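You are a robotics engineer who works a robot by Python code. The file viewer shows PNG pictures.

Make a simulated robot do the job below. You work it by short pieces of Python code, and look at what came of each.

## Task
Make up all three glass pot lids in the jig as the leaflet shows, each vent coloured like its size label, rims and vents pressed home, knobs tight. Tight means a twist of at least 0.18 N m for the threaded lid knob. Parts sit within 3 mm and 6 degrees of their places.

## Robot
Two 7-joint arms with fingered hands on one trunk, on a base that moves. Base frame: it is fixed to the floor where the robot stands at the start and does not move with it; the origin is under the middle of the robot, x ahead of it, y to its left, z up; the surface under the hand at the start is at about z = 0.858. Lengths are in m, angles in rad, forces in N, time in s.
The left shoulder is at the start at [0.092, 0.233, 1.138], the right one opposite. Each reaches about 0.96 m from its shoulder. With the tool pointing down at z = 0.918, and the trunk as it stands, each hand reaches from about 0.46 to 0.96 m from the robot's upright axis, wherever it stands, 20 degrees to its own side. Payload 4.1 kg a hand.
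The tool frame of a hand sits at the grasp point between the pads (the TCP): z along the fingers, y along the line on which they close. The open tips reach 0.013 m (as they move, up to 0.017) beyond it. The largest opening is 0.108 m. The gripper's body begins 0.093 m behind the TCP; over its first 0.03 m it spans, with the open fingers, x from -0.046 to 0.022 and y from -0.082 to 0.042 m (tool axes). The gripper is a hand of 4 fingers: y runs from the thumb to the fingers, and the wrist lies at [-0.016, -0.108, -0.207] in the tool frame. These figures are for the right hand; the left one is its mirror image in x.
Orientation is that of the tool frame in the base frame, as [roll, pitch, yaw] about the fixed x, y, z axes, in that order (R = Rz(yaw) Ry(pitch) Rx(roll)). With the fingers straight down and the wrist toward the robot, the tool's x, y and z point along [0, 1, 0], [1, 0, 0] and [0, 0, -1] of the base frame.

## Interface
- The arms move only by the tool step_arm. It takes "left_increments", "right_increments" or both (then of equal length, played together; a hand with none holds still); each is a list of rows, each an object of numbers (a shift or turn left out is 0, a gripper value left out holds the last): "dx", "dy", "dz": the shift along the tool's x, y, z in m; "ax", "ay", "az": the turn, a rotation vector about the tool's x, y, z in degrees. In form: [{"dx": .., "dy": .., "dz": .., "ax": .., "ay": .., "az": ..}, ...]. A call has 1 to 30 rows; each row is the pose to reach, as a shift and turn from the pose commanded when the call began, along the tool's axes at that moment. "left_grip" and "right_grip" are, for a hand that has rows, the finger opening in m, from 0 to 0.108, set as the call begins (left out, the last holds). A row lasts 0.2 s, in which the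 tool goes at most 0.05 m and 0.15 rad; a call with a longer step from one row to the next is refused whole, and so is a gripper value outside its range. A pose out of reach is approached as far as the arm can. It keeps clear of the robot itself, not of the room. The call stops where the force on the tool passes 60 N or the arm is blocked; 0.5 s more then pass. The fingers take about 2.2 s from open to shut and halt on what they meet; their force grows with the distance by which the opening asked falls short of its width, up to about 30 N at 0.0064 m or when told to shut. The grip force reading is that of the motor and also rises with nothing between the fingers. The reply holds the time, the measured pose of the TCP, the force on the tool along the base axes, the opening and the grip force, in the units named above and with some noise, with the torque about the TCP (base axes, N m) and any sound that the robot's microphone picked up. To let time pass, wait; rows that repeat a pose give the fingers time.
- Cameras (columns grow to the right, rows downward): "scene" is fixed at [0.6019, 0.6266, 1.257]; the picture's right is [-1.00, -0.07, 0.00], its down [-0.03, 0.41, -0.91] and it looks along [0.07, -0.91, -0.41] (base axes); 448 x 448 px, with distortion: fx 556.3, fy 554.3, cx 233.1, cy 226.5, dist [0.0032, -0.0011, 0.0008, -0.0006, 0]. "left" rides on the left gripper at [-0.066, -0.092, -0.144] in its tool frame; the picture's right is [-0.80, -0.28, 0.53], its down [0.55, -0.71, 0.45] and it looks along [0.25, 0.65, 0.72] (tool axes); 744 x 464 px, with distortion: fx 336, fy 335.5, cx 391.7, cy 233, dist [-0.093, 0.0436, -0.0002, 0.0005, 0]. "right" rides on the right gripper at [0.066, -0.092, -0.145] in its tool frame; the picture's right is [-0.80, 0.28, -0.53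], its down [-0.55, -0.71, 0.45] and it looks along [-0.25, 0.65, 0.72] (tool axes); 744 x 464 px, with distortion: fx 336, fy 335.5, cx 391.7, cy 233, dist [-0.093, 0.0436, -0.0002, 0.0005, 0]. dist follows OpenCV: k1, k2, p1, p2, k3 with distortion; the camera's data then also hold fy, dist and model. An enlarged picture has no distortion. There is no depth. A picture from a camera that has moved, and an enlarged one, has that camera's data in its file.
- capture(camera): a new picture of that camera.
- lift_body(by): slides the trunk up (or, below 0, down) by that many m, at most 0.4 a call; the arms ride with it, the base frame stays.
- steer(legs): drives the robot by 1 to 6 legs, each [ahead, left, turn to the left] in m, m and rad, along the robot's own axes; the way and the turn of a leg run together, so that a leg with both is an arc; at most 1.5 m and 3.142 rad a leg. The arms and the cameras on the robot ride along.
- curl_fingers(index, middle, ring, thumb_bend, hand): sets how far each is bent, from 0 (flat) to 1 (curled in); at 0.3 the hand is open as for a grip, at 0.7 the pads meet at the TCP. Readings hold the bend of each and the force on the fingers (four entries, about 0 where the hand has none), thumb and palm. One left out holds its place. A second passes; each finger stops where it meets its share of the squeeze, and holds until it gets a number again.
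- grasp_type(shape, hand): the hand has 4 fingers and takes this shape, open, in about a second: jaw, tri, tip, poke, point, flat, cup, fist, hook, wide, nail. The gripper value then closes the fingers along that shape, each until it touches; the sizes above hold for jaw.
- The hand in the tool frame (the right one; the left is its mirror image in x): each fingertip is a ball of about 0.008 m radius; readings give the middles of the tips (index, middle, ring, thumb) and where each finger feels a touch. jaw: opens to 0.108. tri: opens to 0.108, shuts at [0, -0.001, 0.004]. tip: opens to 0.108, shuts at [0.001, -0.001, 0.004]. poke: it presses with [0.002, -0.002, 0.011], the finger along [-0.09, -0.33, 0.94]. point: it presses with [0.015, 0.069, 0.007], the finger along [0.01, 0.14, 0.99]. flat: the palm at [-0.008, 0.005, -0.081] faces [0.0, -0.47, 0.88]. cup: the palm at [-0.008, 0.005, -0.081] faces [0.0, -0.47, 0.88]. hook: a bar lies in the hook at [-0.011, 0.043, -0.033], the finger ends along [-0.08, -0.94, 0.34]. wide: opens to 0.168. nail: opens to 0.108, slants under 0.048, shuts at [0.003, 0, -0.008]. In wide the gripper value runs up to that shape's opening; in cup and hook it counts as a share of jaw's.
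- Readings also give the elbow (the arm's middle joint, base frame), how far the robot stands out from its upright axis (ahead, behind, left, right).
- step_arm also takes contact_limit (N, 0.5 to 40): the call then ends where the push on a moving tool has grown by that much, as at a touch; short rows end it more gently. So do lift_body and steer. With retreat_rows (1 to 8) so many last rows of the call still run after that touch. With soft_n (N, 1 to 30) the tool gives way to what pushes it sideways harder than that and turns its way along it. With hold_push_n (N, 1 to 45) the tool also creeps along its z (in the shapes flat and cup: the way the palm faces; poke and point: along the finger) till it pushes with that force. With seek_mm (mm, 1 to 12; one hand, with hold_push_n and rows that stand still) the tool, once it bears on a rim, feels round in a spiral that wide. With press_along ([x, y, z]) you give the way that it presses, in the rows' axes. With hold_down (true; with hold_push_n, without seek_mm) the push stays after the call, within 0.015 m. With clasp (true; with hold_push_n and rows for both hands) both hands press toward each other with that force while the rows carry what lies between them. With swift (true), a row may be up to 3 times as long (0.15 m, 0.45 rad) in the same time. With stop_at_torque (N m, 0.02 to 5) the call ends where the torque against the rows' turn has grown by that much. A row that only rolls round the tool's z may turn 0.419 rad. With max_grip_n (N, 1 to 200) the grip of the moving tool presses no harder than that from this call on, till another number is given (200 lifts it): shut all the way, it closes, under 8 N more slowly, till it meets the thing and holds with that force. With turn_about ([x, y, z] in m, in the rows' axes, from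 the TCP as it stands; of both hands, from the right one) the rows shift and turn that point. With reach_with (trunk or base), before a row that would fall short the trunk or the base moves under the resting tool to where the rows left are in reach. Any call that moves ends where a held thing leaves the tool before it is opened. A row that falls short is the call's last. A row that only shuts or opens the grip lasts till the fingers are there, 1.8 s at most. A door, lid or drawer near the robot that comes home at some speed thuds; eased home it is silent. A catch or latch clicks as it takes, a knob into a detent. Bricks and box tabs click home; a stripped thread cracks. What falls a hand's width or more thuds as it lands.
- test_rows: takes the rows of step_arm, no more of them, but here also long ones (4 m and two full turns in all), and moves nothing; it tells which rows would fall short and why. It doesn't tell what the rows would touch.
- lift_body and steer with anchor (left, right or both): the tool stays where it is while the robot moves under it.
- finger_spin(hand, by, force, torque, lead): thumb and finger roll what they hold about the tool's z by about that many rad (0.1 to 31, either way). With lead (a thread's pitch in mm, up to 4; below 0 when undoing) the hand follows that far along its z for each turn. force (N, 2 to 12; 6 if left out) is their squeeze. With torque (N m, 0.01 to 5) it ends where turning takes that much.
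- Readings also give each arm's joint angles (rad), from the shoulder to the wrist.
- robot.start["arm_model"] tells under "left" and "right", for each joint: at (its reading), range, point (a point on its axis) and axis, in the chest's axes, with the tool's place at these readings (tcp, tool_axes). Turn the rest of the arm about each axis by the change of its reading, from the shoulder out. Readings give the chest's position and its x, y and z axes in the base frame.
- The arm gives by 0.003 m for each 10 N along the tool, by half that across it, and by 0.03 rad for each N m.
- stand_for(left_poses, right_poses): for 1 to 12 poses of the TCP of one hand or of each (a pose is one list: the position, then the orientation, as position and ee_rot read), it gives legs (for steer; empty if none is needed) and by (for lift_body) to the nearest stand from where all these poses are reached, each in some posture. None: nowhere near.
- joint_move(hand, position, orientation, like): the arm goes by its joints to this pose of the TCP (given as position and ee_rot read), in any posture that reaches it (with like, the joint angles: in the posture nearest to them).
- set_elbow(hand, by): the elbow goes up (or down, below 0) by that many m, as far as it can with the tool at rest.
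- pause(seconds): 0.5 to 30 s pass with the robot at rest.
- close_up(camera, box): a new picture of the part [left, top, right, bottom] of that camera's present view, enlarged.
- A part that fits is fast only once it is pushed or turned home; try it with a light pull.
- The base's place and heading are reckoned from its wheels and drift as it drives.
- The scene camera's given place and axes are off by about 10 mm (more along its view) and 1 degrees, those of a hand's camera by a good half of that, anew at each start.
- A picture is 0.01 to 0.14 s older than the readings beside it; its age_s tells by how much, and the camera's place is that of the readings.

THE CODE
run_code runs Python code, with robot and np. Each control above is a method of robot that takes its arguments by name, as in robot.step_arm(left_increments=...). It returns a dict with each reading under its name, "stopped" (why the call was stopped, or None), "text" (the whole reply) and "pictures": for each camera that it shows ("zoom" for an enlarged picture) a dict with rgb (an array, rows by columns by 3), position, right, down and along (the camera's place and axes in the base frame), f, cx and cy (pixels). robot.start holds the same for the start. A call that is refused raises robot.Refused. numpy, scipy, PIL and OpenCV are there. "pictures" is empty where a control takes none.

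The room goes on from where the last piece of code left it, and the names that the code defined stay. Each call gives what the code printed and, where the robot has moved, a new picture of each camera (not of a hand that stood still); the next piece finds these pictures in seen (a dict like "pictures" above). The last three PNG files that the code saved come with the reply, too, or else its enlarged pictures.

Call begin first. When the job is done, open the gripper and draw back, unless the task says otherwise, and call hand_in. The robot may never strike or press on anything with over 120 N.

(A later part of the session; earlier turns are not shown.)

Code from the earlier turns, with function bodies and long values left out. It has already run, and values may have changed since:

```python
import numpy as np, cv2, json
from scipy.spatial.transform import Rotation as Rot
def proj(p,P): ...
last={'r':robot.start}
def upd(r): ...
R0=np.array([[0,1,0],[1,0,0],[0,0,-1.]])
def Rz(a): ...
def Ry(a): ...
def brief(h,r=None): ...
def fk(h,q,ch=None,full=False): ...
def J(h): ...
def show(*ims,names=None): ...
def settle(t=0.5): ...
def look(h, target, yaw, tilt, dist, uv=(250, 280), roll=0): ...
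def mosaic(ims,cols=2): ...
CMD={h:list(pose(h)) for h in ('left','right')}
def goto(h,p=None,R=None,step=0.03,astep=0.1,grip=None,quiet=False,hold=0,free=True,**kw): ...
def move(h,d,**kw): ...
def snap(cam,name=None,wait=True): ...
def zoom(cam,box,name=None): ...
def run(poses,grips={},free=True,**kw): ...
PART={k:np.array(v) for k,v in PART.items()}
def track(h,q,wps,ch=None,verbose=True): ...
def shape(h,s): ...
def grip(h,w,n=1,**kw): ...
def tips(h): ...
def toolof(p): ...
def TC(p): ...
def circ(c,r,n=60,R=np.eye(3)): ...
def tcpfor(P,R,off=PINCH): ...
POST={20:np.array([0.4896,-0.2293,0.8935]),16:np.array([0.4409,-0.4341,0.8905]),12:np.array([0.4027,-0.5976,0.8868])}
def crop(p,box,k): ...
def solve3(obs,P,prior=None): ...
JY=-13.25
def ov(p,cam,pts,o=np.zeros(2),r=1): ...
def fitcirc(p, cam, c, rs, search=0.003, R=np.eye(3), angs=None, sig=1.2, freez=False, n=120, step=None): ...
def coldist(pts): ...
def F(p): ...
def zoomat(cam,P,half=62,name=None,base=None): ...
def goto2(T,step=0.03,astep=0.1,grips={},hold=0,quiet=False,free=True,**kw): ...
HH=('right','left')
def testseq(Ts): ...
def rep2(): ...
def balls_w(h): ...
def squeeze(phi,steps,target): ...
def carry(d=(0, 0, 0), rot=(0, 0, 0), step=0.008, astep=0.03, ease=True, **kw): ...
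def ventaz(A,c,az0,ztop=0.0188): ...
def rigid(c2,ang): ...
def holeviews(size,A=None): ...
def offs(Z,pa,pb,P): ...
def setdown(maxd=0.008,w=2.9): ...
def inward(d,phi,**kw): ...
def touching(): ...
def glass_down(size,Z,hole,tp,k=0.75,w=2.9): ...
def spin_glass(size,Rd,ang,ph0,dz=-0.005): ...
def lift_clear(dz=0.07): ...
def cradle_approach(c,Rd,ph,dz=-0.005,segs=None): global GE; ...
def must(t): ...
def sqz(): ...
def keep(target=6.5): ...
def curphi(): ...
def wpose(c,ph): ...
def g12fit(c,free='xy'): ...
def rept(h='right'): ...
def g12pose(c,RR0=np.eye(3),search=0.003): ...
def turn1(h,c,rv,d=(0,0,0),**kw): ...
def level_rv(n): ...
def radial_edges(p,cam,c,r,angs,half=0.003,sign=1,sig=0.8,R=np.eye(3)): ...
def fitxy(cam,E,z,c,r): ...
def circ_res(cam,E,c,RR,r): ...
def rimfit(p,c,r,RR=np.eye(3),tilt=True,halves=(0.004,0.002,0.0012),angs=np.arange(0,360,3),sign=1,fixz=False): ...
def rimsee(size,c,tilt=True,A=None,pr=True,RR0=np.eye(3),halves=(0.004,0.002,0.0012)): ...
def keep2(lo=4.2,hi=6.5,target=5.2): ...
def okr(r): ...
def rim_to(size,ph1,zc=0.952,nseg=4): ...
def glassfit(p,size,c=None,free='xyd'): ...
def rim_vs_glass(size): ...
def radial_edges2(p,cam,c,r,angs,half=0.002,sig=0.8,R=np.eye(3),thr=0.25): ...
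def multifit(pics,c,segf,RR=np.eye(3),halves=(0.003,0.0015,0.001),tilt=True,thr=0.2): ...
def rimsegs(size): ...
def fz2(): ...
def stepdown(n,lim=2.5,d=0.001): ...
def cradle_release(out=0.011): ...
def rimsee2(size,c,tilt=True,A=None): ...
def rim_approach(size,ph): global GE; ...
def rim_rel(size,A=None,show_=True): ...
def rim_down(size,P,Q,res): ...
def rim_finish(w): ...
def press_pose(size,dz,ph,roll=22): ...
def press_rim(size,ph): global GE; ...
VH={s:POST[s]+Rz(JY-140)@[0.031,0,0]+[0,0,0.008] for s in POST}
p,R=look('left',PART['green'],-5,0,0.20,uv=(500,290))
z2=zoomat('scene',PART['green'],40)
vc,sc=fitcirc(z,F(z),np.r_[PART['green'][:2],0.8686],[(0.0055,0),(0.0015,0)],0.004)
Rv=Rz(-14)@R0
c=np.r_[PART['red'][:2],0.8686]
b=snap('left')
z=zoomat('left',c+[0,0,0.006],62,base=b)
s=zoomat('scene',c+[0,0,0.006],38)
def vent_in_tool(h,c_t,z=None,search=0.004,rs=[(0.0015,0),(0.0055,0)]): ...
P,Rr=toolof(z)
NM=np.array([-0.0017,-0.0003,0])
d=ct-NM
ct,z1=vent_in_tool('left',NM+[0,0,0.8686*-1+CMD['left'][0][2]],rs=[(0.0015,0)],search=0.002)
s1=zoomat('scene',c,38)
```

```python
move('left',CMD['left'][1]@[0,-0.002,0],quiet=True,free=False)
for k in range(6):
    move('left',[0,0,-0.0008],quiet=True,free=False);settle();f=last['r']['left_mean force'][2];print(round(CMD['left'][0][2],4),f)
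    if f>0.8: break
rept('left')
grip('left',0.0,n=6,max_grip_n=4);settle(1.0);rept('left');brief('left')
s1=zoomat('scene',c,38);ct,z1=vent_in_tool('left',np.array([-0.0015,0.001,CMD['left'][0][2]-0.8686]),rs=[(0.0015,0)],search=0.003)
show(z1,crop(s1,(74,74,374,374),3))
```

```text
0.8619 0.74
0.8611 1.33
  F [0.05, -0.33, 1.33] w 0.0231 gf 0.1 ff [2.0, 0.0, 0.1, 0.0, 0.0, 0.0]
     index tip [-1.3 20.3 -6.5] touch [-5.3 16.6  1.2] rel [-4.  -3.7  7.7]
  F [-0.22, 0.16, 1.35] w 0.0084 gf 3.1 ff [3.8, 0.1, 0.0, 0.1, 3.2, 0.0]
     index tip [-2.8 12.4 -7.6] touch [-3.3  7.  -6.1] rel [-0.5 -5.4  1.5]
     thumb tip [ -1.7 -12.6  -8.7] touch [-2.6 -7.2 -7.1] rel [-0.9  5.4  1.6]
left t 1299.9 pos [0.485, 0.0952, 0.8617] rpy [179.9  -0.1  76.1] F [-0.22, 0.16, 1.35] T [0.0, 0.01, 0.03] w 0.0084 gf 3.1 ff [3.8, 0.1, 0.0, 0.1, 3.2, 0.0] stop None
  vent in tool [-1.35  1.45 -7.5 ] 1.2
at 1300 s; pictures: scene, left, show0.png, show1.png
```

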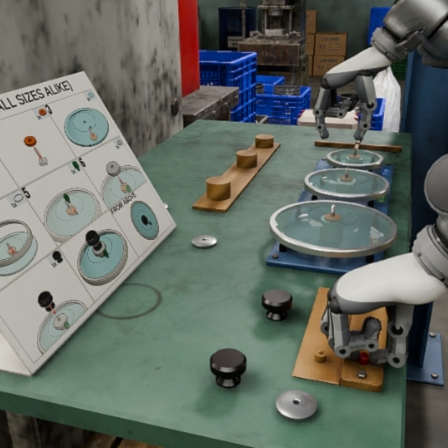

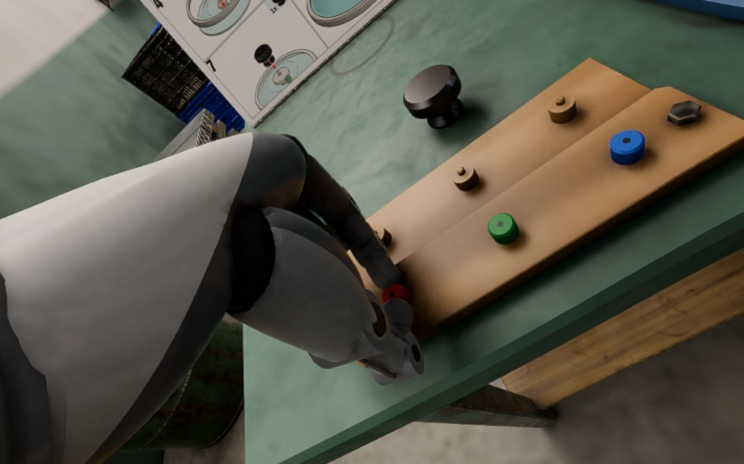

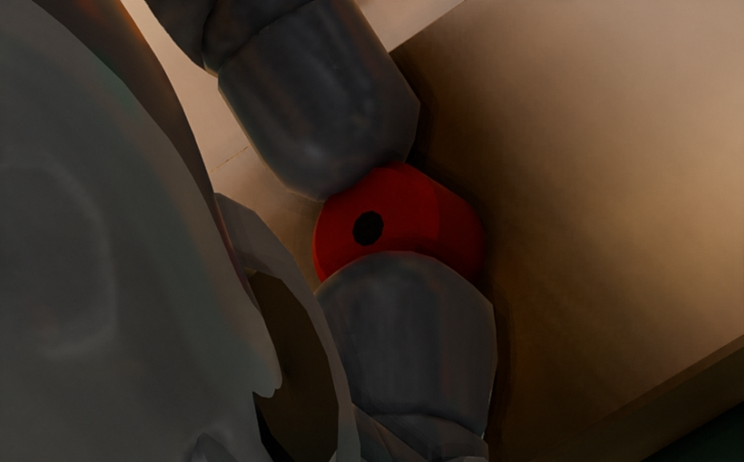

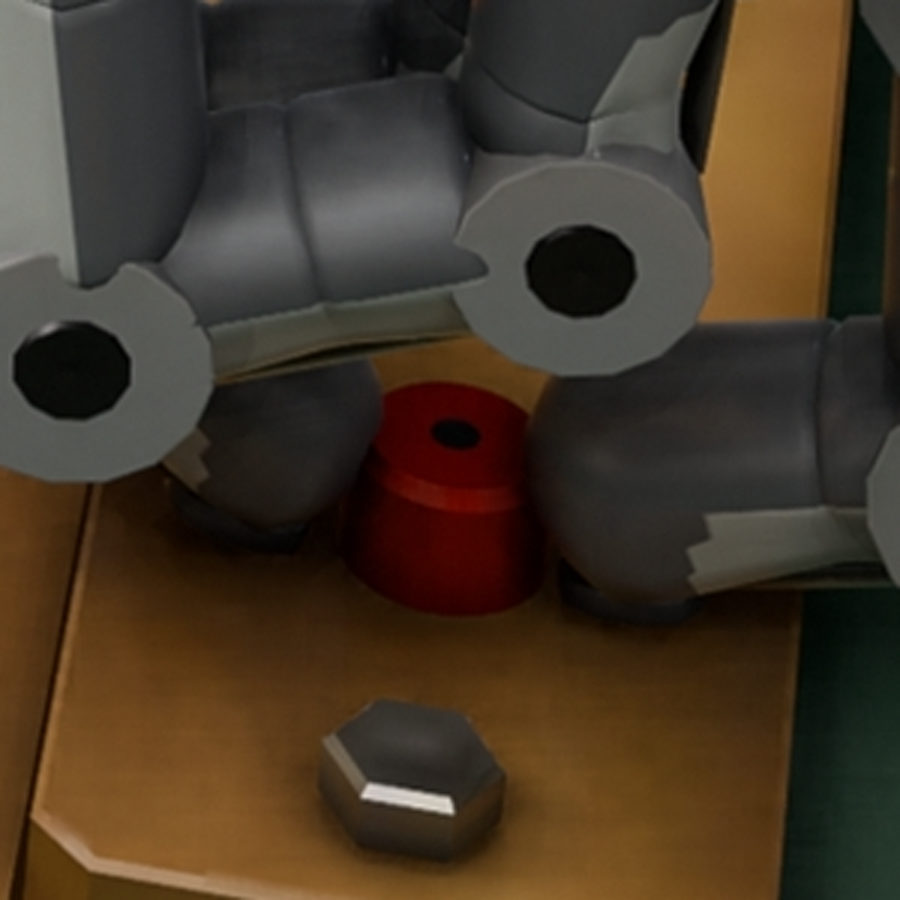

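```python
move('left',[0,0,0.003],step=0.001,quiet=True,free=False);settle(1.0);rept('left')
s1=zoomat('scene',c,38);ct,z1=vent_in_tool('left',np.array([-0.0015,0.001,-0.0075]),rs=[(0.0015,0)],search=0.003)
settle(6.0);rept('left')
s2=zoomat('scene',c,38);ct,z2=vent_in_tool('left',np.array([-0.0015,0.001,-0.0075]),rs=[(0.0015,0)],search=0.003)
show(mosaic([z1,z2]),mosaic([crop(s1,(124,124,324,324),4),crop(s2,(124,124,324,324),4)]))
```

```text
F [0.0, 0.27, -0.14] w 0.0083 gf 3.2 ff [2.9, 0.0, 0.0, 0.0, 2.7, 0.1]
     index tip [-1.2 11.8 -6.4] touch [-2.2  5.7 -7.4] rel [-1.  -6.1 -1. ]
     thumb tip [ -1.7 -12.6  -8.7] touch [-1.  -6.  -5.7] rel [0.7 6.6 3. ]
  vent in tool [-1.44  1.32 -7.5 ] 1.19
  F [0.04, -0.01, 0.0] w 0.0083 gf 2.8 ff [2.9, 0.0, 0.0, 0.0, 2.7, 0.1]
     index tip [-1.2 11.8 -6.4] touch [-1.3  6.4 -7.2] rel [-0.1 -5.4 -0.8]
     thumb tip [ -1.7 -12.6  -8.7] touch [-2.  -6.1 -5.4] rel [-0.3  6.5  3.3]
  vent in tool [-1.44  1.32 -7.5 ] 1.2
at 1310 s; pictures: scene, show0.png, show1.png
```

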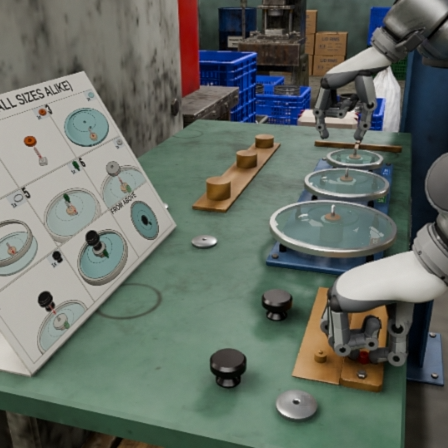

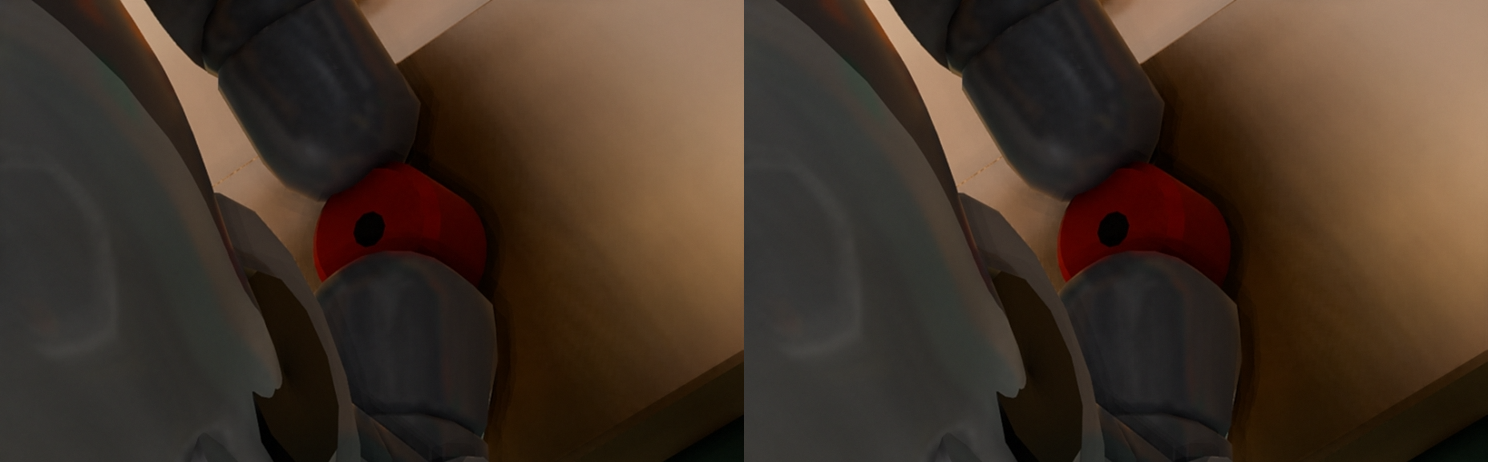

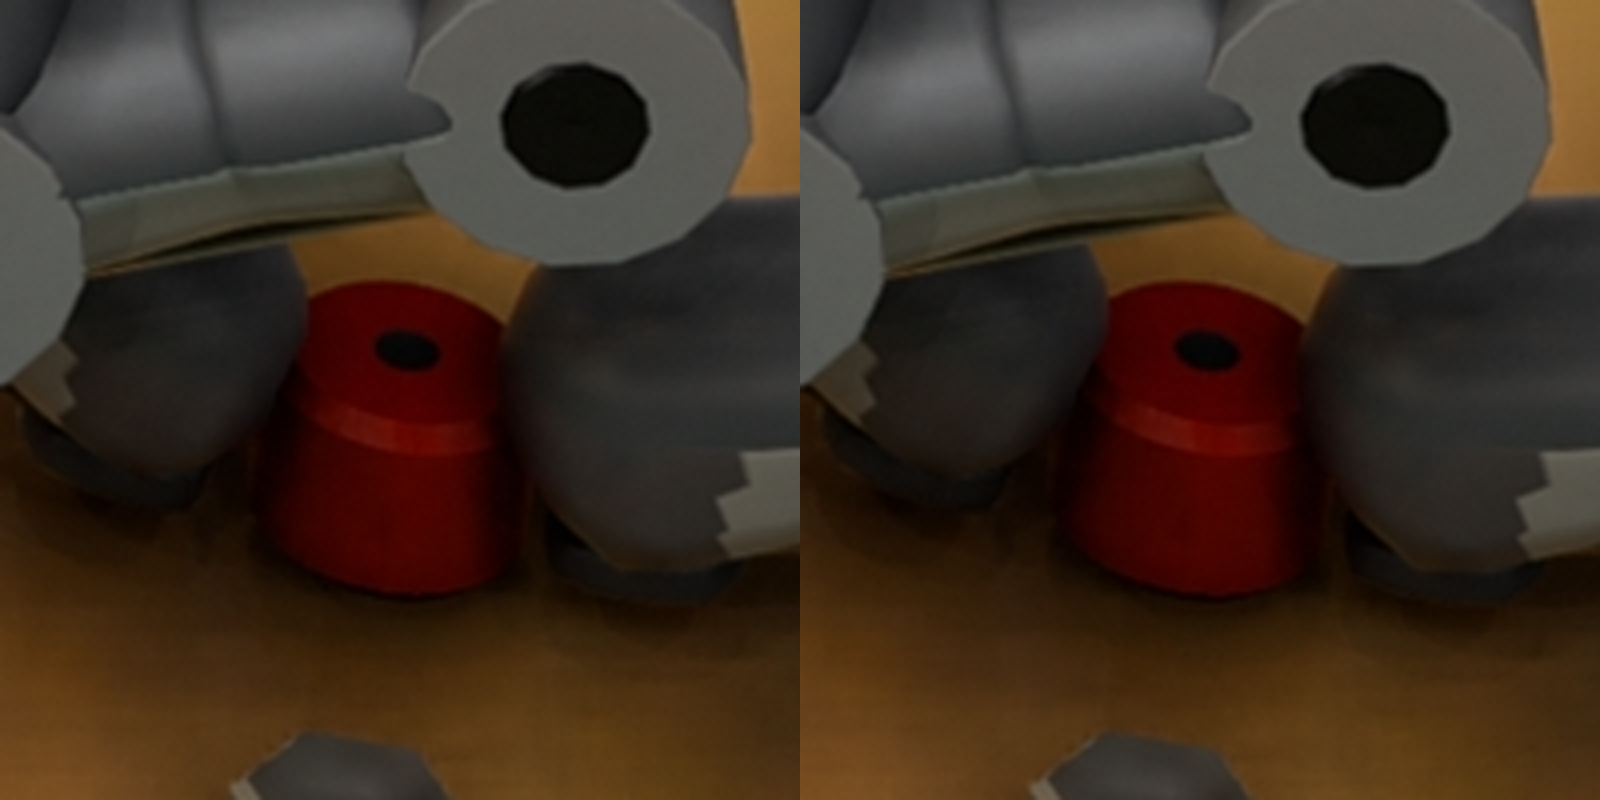

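```python
move('left',[0,0,0.012],step=0.002,quiet=True,free=False);settle(0.5);rept('left')
s1=zoomat('scene',c+[0,0,0.008],38);ct,z1=vent_in_tool('left',np.array([-0.0015,0.001,-0.0075]),rs=[(0.0015,0)],search=0.003)
SC=crop(s1,(124,124,324,324),4);show(crop(z1,(222,100,572,400),3),SC)
```

```text
F [0.04, -0.18, -0.02] w 0.0081 gf 3.3 ff [2.8, 0.0, 0.0, 0.0, 2.5, 0.1]
     index tip [-1.2 11.8 -6.4] touch [-1.9  6.  -7.4] rel [-0.7 -5.8 -1. ]
     thumb tip [ -1.7 -12.6  -8.7] touch [-1.2 -6.3 -5.8] rel [0.5 6.3 2.9]
  vent in tool [-1.46  1.27 -7.5 ] 1.26
at 1313 s; pictures: scene, left, show0.png, show1.png
```

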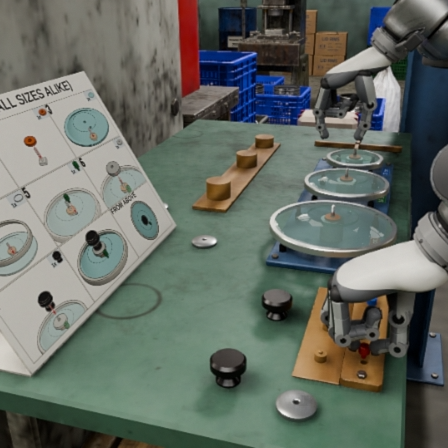

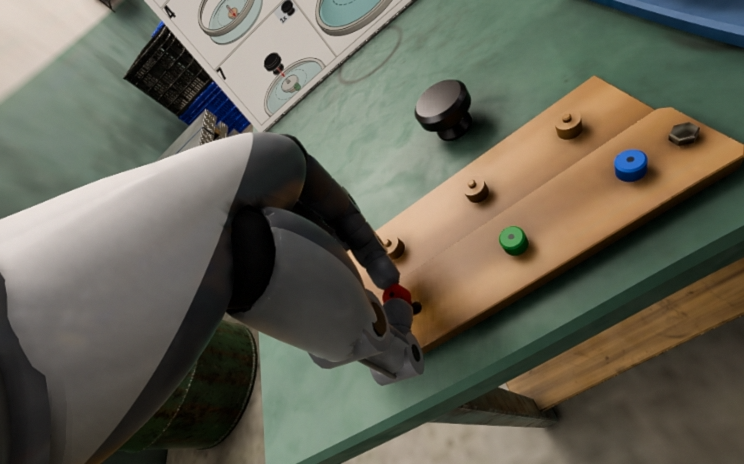

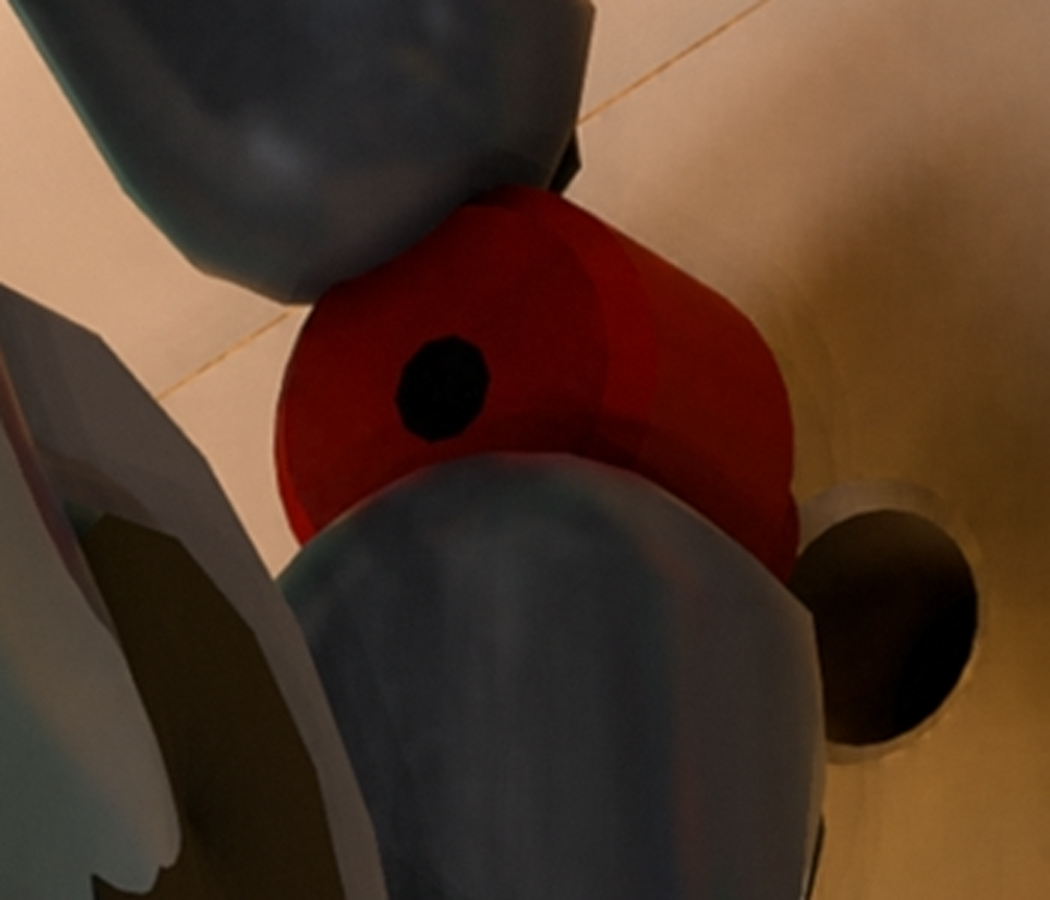

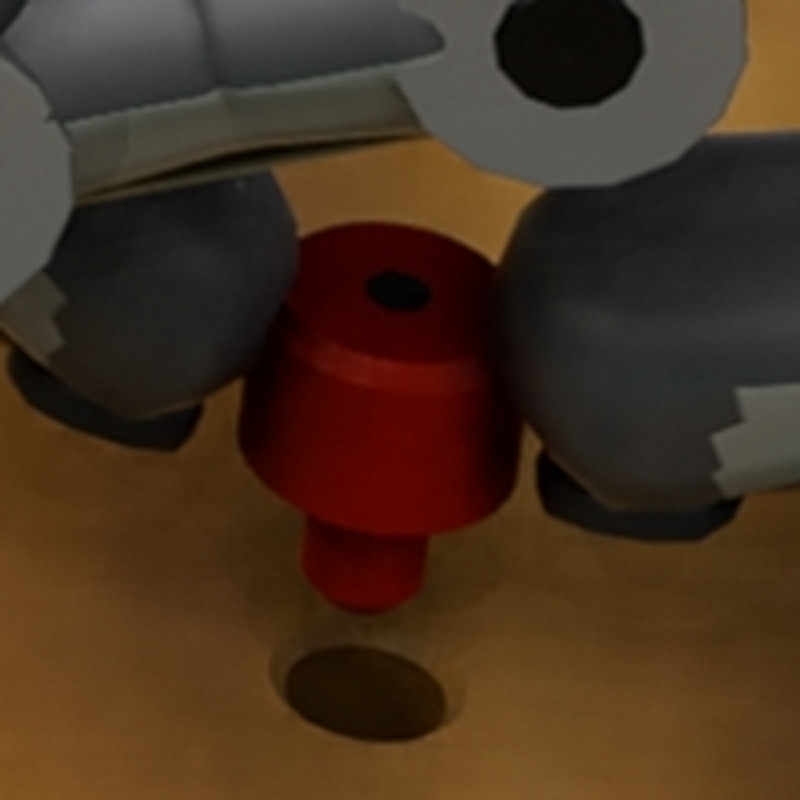

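```python
Zc=crop(z1,(222,100,572,400),3)
hb,sc=fitcirc(z1,TC(z1),np.array([-0.0015,0.001,0.0163]),[(0.0038,-0.0005*0+0.0008)],0.003,R=np.eye(3));print('block hole in tool',hb*1000,sc,'px',proj(TC(z1),hb))
show(ov(z1,TC(z1),circ(hb+[0,0,0.0008],0.0038,20),r=0.6))
def observe(h,P,az,el,dist,yaw,roll=20,uv=None):
    s=1 if h=='right' else -1;uv=uv or ((200,230) if h=='right' else (583,230))
    c=np.array([0.066*s,-0.092,-0.145]);rt=np.array([-0.80,0.28*s,-0.53*s]);dn=np.array([-0.55*s,-0.71,0.45]);al=np.array([-0.25*s,0.65,0.72])
    d=al+rt*(uv[0]-391.7)/336+dn*(uv[1]-233)/336;d/=np.linalg.norm(d)
    w=np.array([np.cos(np.radians(az))*np.cos(np.radians(el)),np.sin(np.radians(az))*np.cos(np.radians(el)),-np.sin(np.radians(el))])
    R=Rz(yaw)@R0@Ry(s*roll);a=R@d;ax=np.cross(a,w);R=Rot.from_rotvec(ax/np.linalg.norm(ax)*np.arccos(a@w)).as_matrix()@R
    return np.array(P)-w*dist-R@c,R
for s in (20,16,12):
  for az,el,dist,yaw,roll in ((60,35,0.30,20,35),(50,35,0.30,10,35),(70,35,0.28,30,35)):
    p,R=observe('right',VH[s],az,el,dist,yaw,roll,uv=(170,150));o=track('right',J('right'),[(p,R)],verbose=False)[-1]
    print(s,az,p,np.degrees(Rot.from_matrix(R0.T@Rz(-yaw)@R).as_euler('xyz')).round(0),round(o[1],3),round(o[2],2),round(coldist(fk('right',o[0],None,True)[2]),3))
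```

```text
block hole in tool [-2.0371  1.1563 16.3   ] 1.1670247316360474 px [507.8568 305.9968]
20 60 [ 0.4283 -0.4422  0.9155] [ 0. 24. 11.] 0.0 0.42 0.195
20 50 [ 0.3945 -0.4335  0.9155] [ 0. 24. 11.] 0.0 0.25 0.183
20 70 [ 0.4687 -0.4295  0.904 ] [ 0. 24. 11.] 0.0 0.64 0.231
16 60 [ 0.3779 -0.6468  0.9116] [ 0. 24. 11.] 0.0 0.6 0.152
16 50 [ 0.3441 -0.6381  0.9116] [ 0. 24. 11.] 0.0 0.38 0.162
16 70 [ 0.4183 -0.6341  0.9001] [ 0. 24. 11.] 0.0 0.81 0.161
12 60 [ 0.3374 -0.8115  0.9075] [ 0. 24. 11.] 0.0 0.86 0.086
12 50 [ 0.3036 -0.8029  0.9075] [ 0. 24. 11.] 0.0 0.78 0.096
12 70 [ 0.3778 -0.7988  0.8961] [ 0. 24. 11.] 0.0 0.69 0.101
at 1313 s; pictures: show0.png
```

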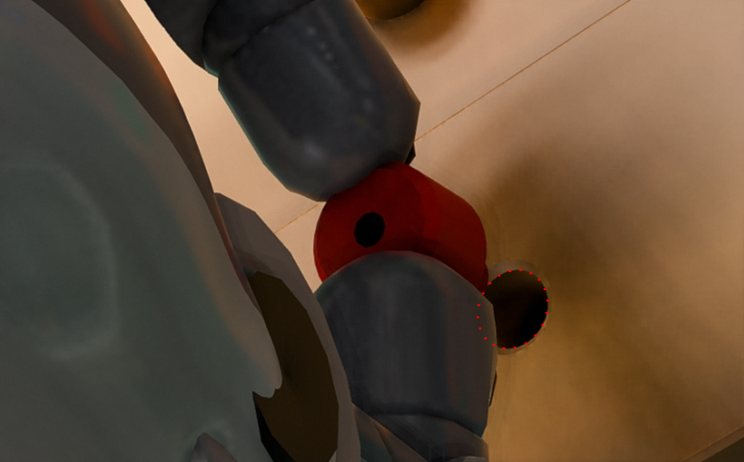

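```python
def watcher(P,az=65,el=35,dist=0.36,yaw=25):
    p,R=observe('right',P,az,el,dist,yaw,35,uv=(170,150));o=track('right',J('right'),[(p,R)],verbose=False)[-1]
    cd=coldist(fk('right',o[0],None,True)[2]);print('watch from',p,round(cd,3))
    assert p[2]>0.935 and cd>0.095
    must(testseq([{'right':(p,R)}]));okr(goto('right',p,R,quiet=True))
watcher(VH[20])
STEM=np.array([-0.0018,0.0015,-0.0075+0.0165])
move('left',[0,0,0.08],step=0.012,quiet=True)
def vent_over(size,up):
    R=CMD['left'][1];return VH[size]+[0,0,up]-R@STEM,R
must(testseq([{'left':vent_over(20,0.045)},{'left':vent_over(20,-0.008)}]))
okr(goto('left',*vent_over(20,0.045),step=0.02,quiet=True));okr(goto('left',*vent_over(20,0.0085),step=0.006))
def vviews(size):
    P=VH[size]+[0,0,0.006]
    a=zoomat('left',P+[0,0,0.003],62,base=snap('left'));b=zoomat('right',P,62);s=zoomat('scene',P,38)
    Z=[crop(a,(222,81,522,381),2),crop(b,(272,131,472,331),3),crop(s,(149,149,299,299),4)];show(mosaic(Z,3));return Z
Z=vviews(20);rept('left')
```

```text
watch from [ 0.4249 -0.4888  0.9499] 0.178
(3, 'every row is in reach')
(6, 'every row is in reach')
left t 1322.3 pos [0.4591, -0.244, 0.9214] rpy [179.9  -0.1  76.1] F [0.1, -0.1, 0.3] T [0.04, -0.01, 0.03] w 0.0081 gf 3.0 ff [2.5, 0.0, 0.0, 0.1, 2.2, 0.1] stop None
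  F [-0.15, 0.15, 0.5] w 0.0081 gf 3.1 ff [2.5, 0.1, 0.0, 0.1, 2.3, 0.0]
     index tip [-1.2 11.8 -6.4] touch [-1.8  5.2 -6.2] rel [-0.6 -6.6  0.2]
     thumb tip [ -1.7 -12.6  -8.7] touch [-2.1 -6.  -5.7] rel [-0.4  6.6  3. ]
at 1323 s; pictures: scene, right, left, show0.png
```

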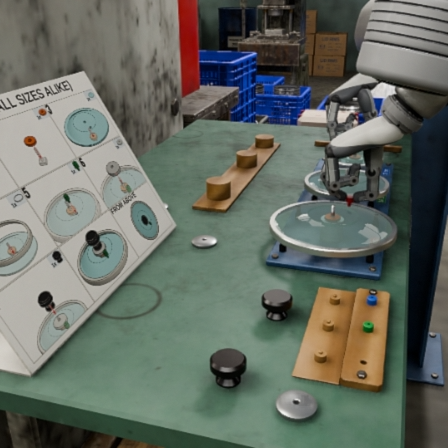

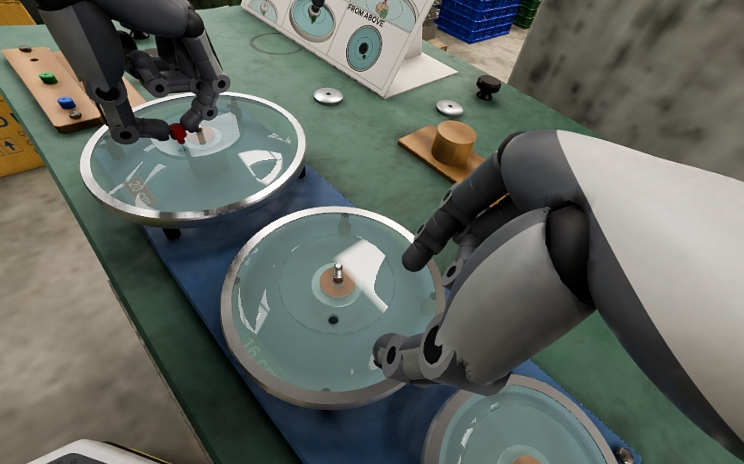

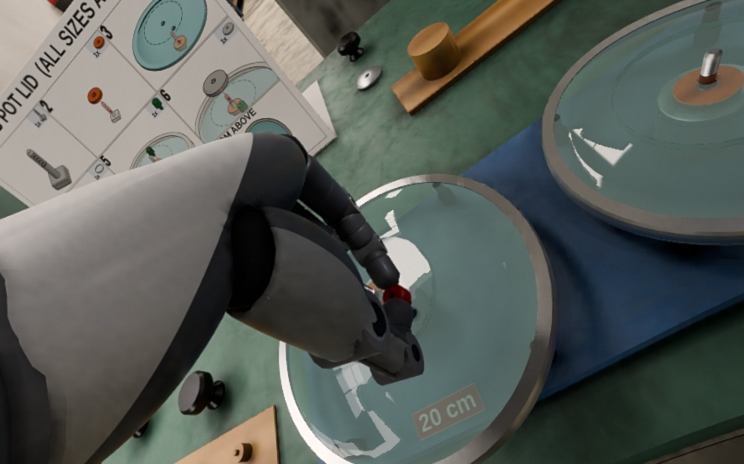

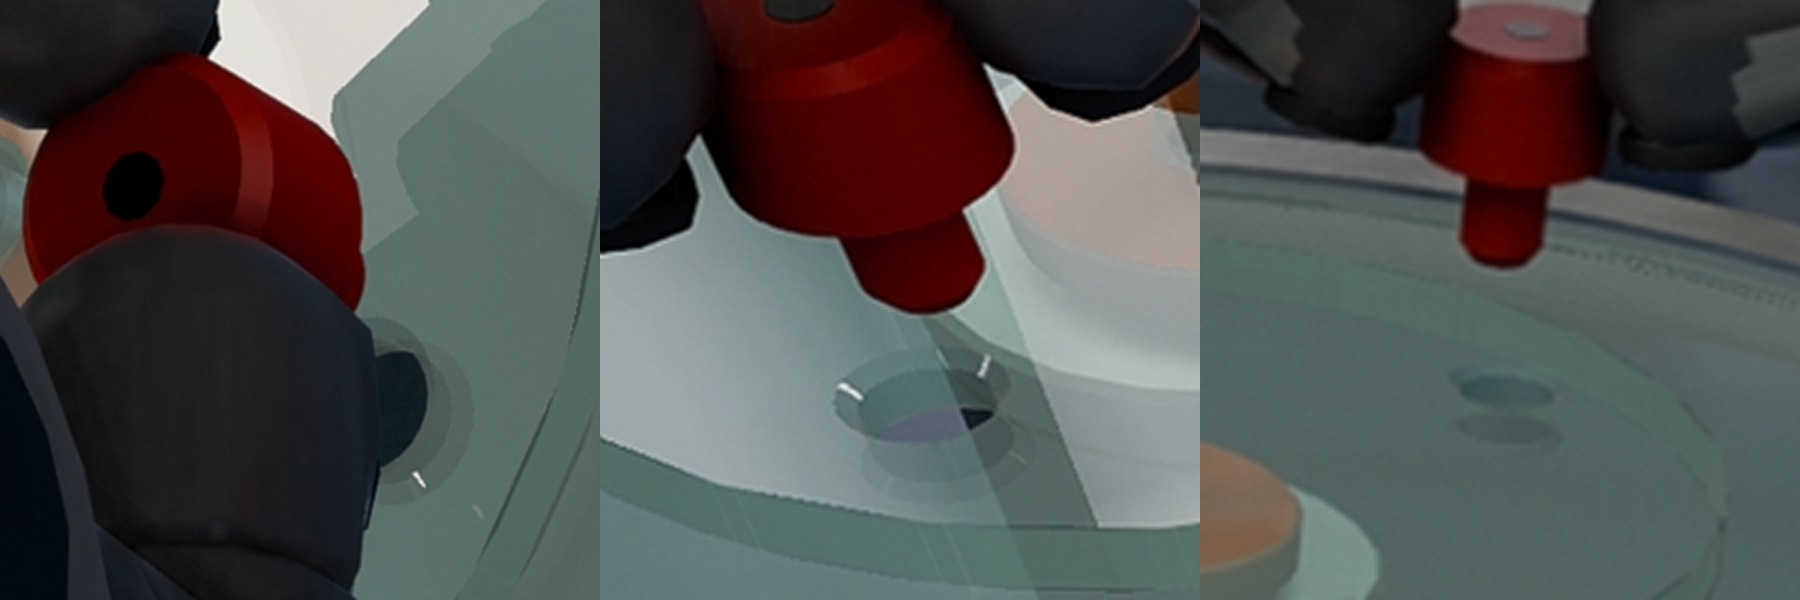

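```python
def voff(Z,tipR,holeR,tipS,holeS,dotR=None,dotS=None,size=20):
    P=VH[size]+[0,0,0.004]
    d=solve3([(F(Z[1]),np.array(tipR,float)-holeR),(F(Z[2]),np.array(tipS,float)-holeS)],P)
    if dotR is not None:
        a=solve3([(F(Z[1]),np.array(dotR,float)-tipR),(F(Z[2]),np.array(dotS,float)-tipS)],P+[0,0,0.012]);n=a/np.linalg.norm(a);print('  tilt',np.degrees(n[:2]).round(1),'len',np.linalg.norm(a));return d,n
    return d,None
d,n=voff(Z,(322,288),(322,393),(302,257),(303,381),(198,3),(325,30))
```

```text
d [ 0.33 -3.38  7.98] res [-0.09  0.07 -0.1  -0.04]
  d [-0.26 -0.02 16.88] res [ 0.03 -0.02  0.03  0.01]
  tilt [-0.9 -0.1] len 0.0168804319846993
at 1323 s; pictures: none, as the robot has not moved
```

```python
VH[20]=VH[20]+[-d[0],-d[1],0]
move('left',[-d[0],-d[1],0],step=0.002,quiet=True,free=False);move('left',[0,0,0.0025-d[2]],step=0.002,quiet=True,free=False)
def vviews(size,dz=0.006):
    P=VH[size]+[0,0,dz]
    a=zoomat('left',P+[0,0,0.003],62,base=snap('left'));b=zoomat('right',P,62);s=zoomat('scene',P,38)
    Z=[crop(a,(222,81,522,381),2),crop(b,(272,131,472,331),3),crop(s,(149,149,299,299),4)];show(mosaic(Z,3));return Z
Z=vviews(20)
```

```text
at 1325 s; pictures: scene, left, show0.png
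```

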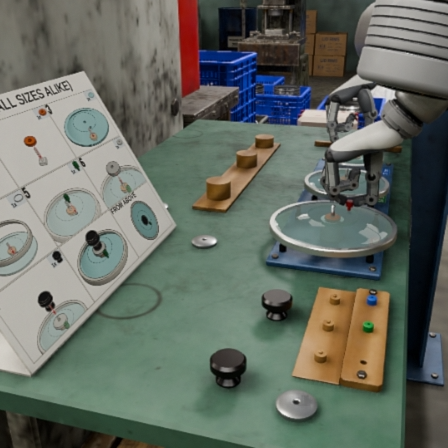

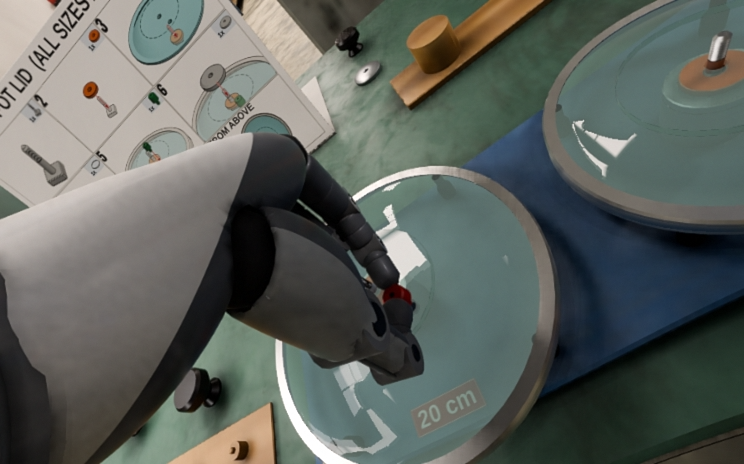

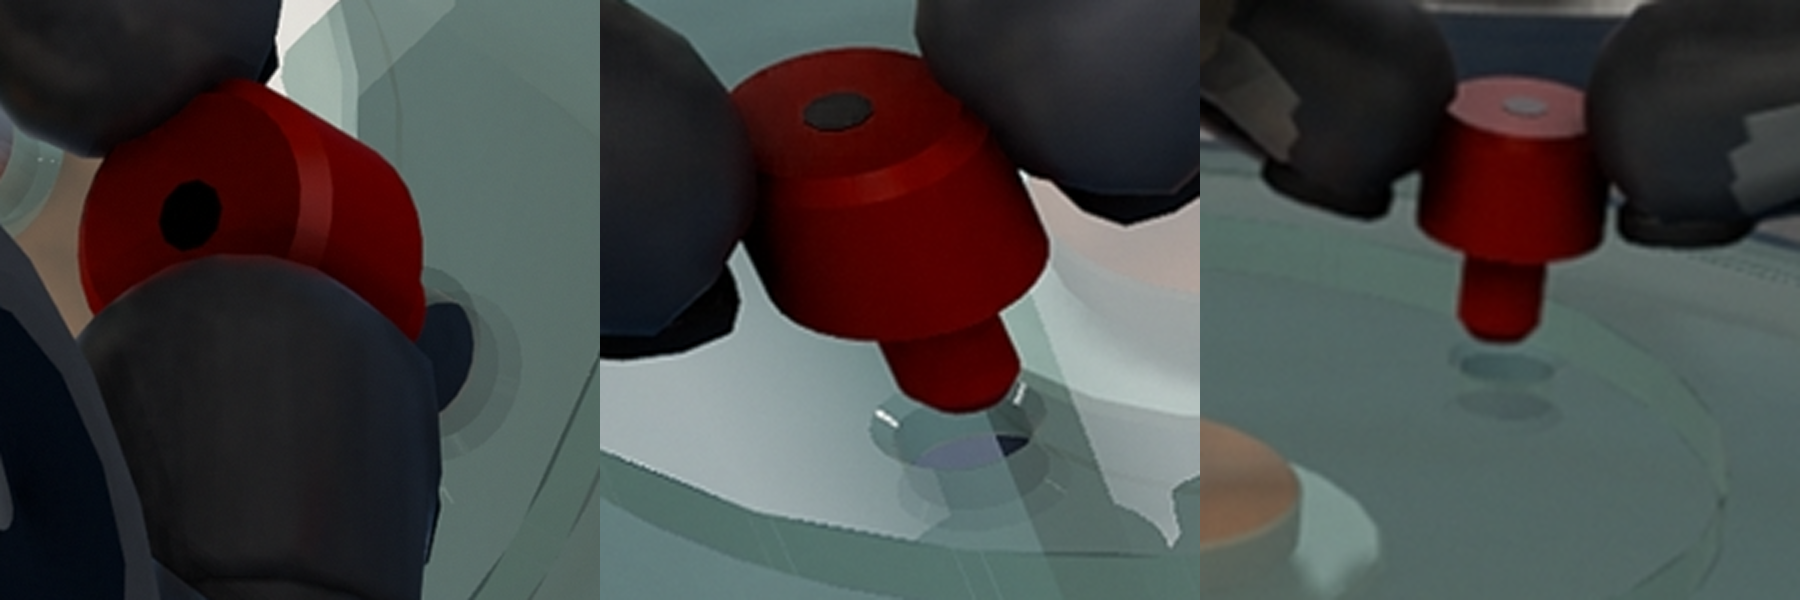

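```python
d,_=voff(Z,(358,387),(359,421),(300,333),(302,358))
assert np.linalg.norm(d[:2])<0.002
move('left',[-d[0],-d[1],0],step=0.001,quiet=True,free=False);z0=CMD['left'][0][2]
r=move('left',[0,0,-d[2]-0.009],step=0.001,free=False,contact_limit=2.0);settle(1.0);print('down',z0-CMD['left'][0][2]);rept('left')
Z=vviews(20,0.004)
```

```text
d [ 0.39 -0.15  1.86] res [-0.12  0.09 -0.12 -0.05]
  ! ["stopped in row 11 (left hand): the force on the tool changed by as much as was asked; the commanded pose now lies on the row's line, as far along as the tool got"]
left t 1328.9 pos [0.4597, -0.2396, 0.9053] rpy [179.9  -0.1  76.1] F [0.1, 0.7, 0.5] T [-0.03, -0.03, 0.02] w 0.0089 gf 2.8 ff [2.7, 0.0, 0.0, 0.1, 2.6, 0.1] stop stopped in row 11 (left hand): the force on the tool changed by as much as was asked; the commanded pose now lies on the row's line, as far along as the tool got
down 0.009945595315251854
  F [0.22, -0.13, 0.94] w 0.0089 gf 3.1 ff [2.6, 0.1, 0.0, 0.0, 2.7, 0.1]
     index tip [-1.2 11.8 -6.4] touch [-1.6  5.8 -6.9] rel [-0.4 -6.  -0.5]
     thumb tip [ -1.7 -12.6  -8.7] touch [-1.9 -5.7 -5.8] rel [-0.2  6.9  2.9]
at 1330 s; pictures: scene, left, show0.png
```

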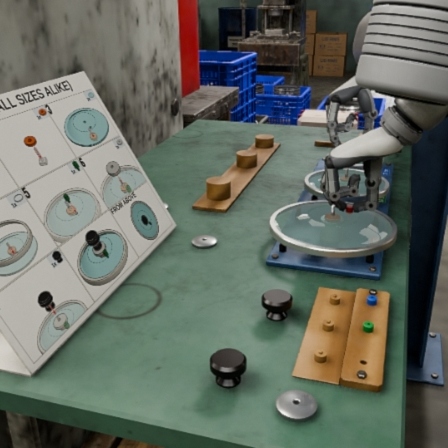

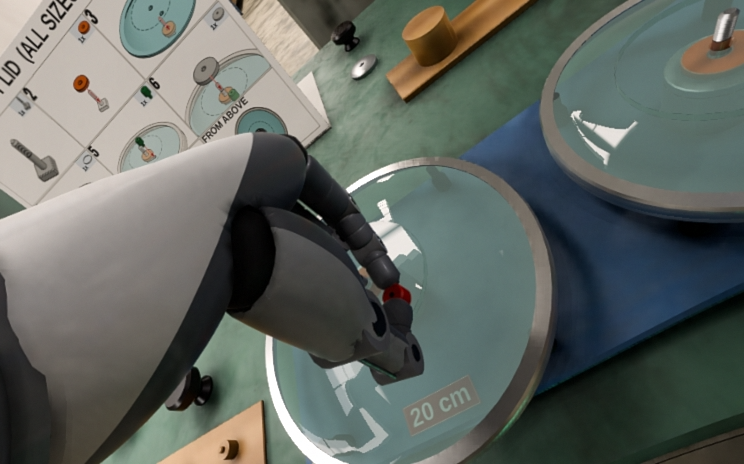

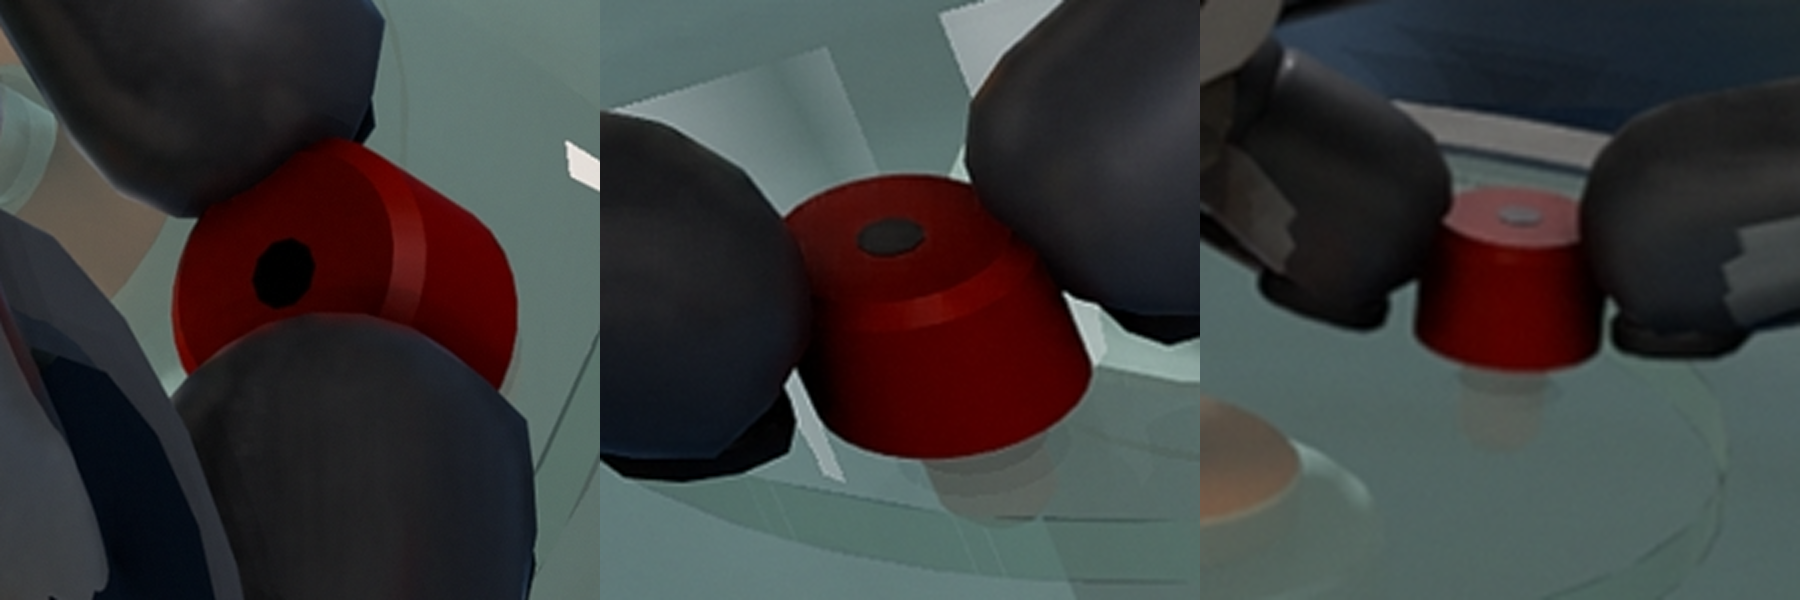

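```python
def stepdown1(h,n,lim,d=0.001):
    for k in range(n):
        move(h,[0,0,-d],quiet=True,free=False);settle(0.6);f=last['r'][h+'_mean force'];print('  ',round(CMD[h][0][2],4),f)
        if f[2]>lim: break
def press_vent(size):
    p0=CMD['left'][0].copy()
    for k in range(2):
        r=grip('left',0.024,n=4)
    move('left',[0,0,0.016],step=0.003,quiet=True)
    grip('left',0.0,n=5,max_grip_n=8);settle()
    goto('left',p0+[0,0,0.0115],step=0.002,quiet=True)
    stepdown1('left',14,11);rept('left')
    Z=vviews(size,0.004);return Z
stepdown1('left',2,3)
Z=press_vent(20)
```

```text
0.9043 [0.74, 0.2, 2.7]
   0.9033 [0.62, 0.24, 2.53]
   0.9138 [0.08, -1.01, 2.34]
   0.9128 [0.81, 0.01, 4.15]
   0.9118 [1.81, 1.08, 6.96]
   0.9108 [1.4, 0.72, 6.63]
   0.9098 [2.54, -0.29, 9.57]
   0.9088 [2.78, -0.31, 11.26]
  F [2.78, -0.31, 11.26] w 0.0 gf 7.7 ff [0.0, 0.0, 0.0, 0.0, 0.1, 0.1]
at 1350 s; pictures: scene, left, show0.png
```

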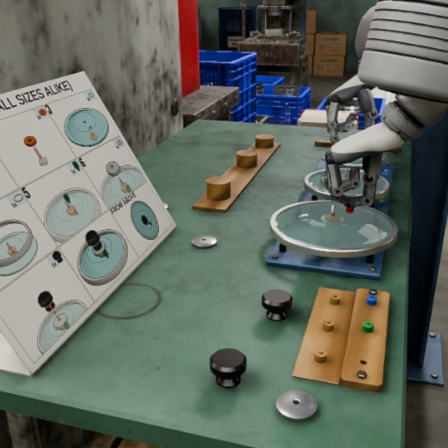

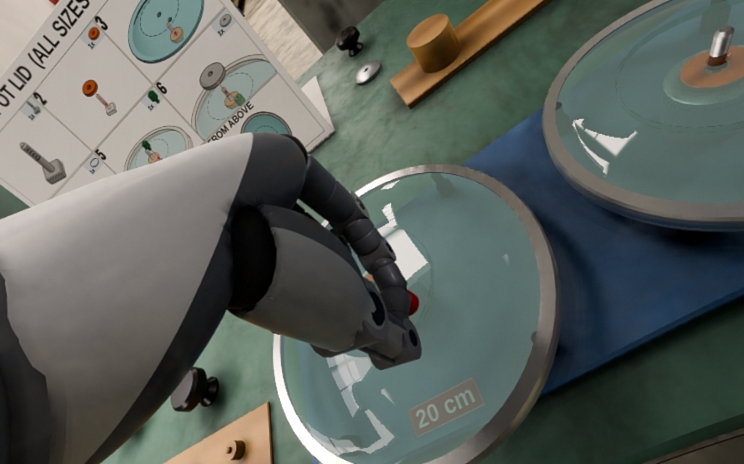

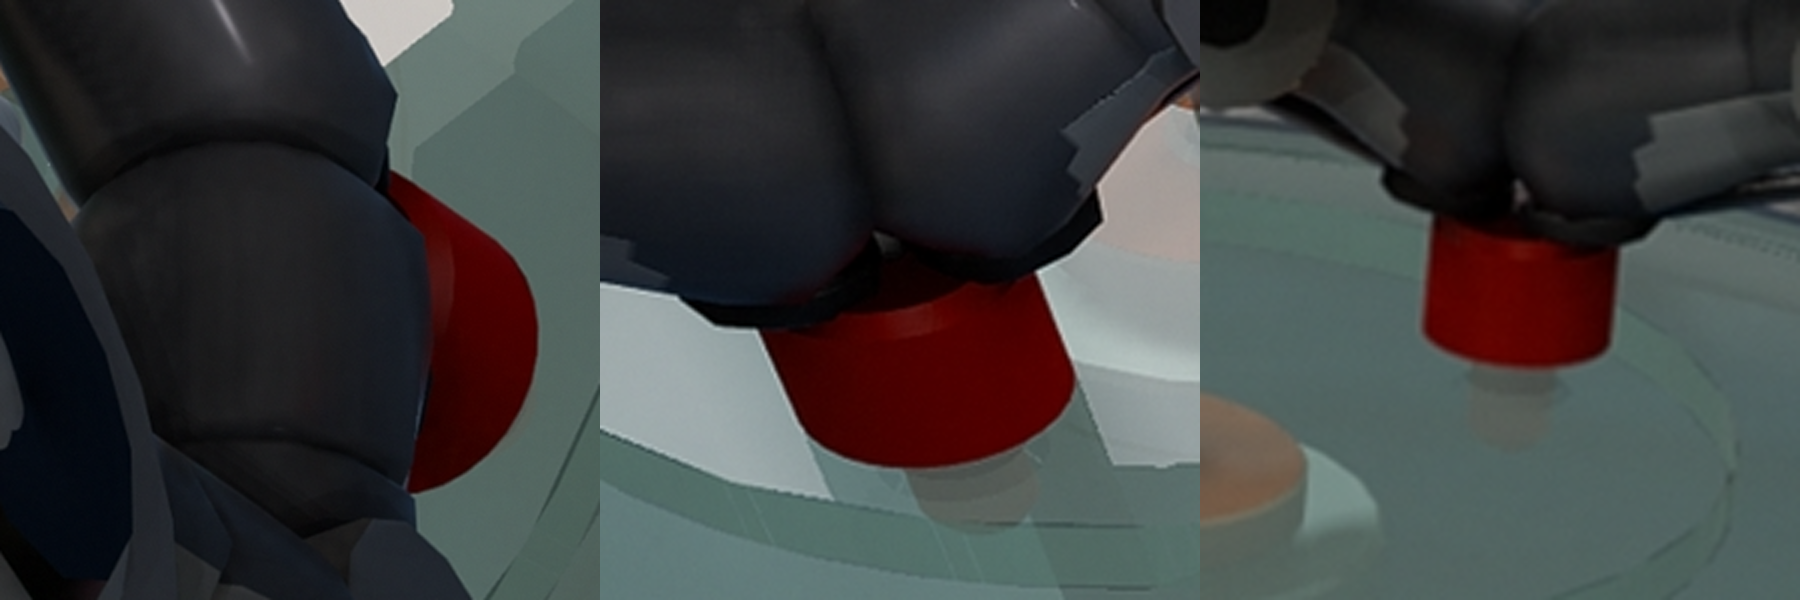

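```python
_upd=upd;HEARD=[]
def upd(r):
    for l in r['text'].split('\n'):
        if 'heard' in l: HEARD.append((r['time_s'],l));print('  >>',r['time_s'],l)
    return _upd(r)
settle(1.0)
move('left',[0,0,0.012],step=0.002,quiet=True,free=False);settle(1.0)
Z=vviews(20,0.004)
```

```text
at 1354 s; pictures: scene, left, show0.png
```

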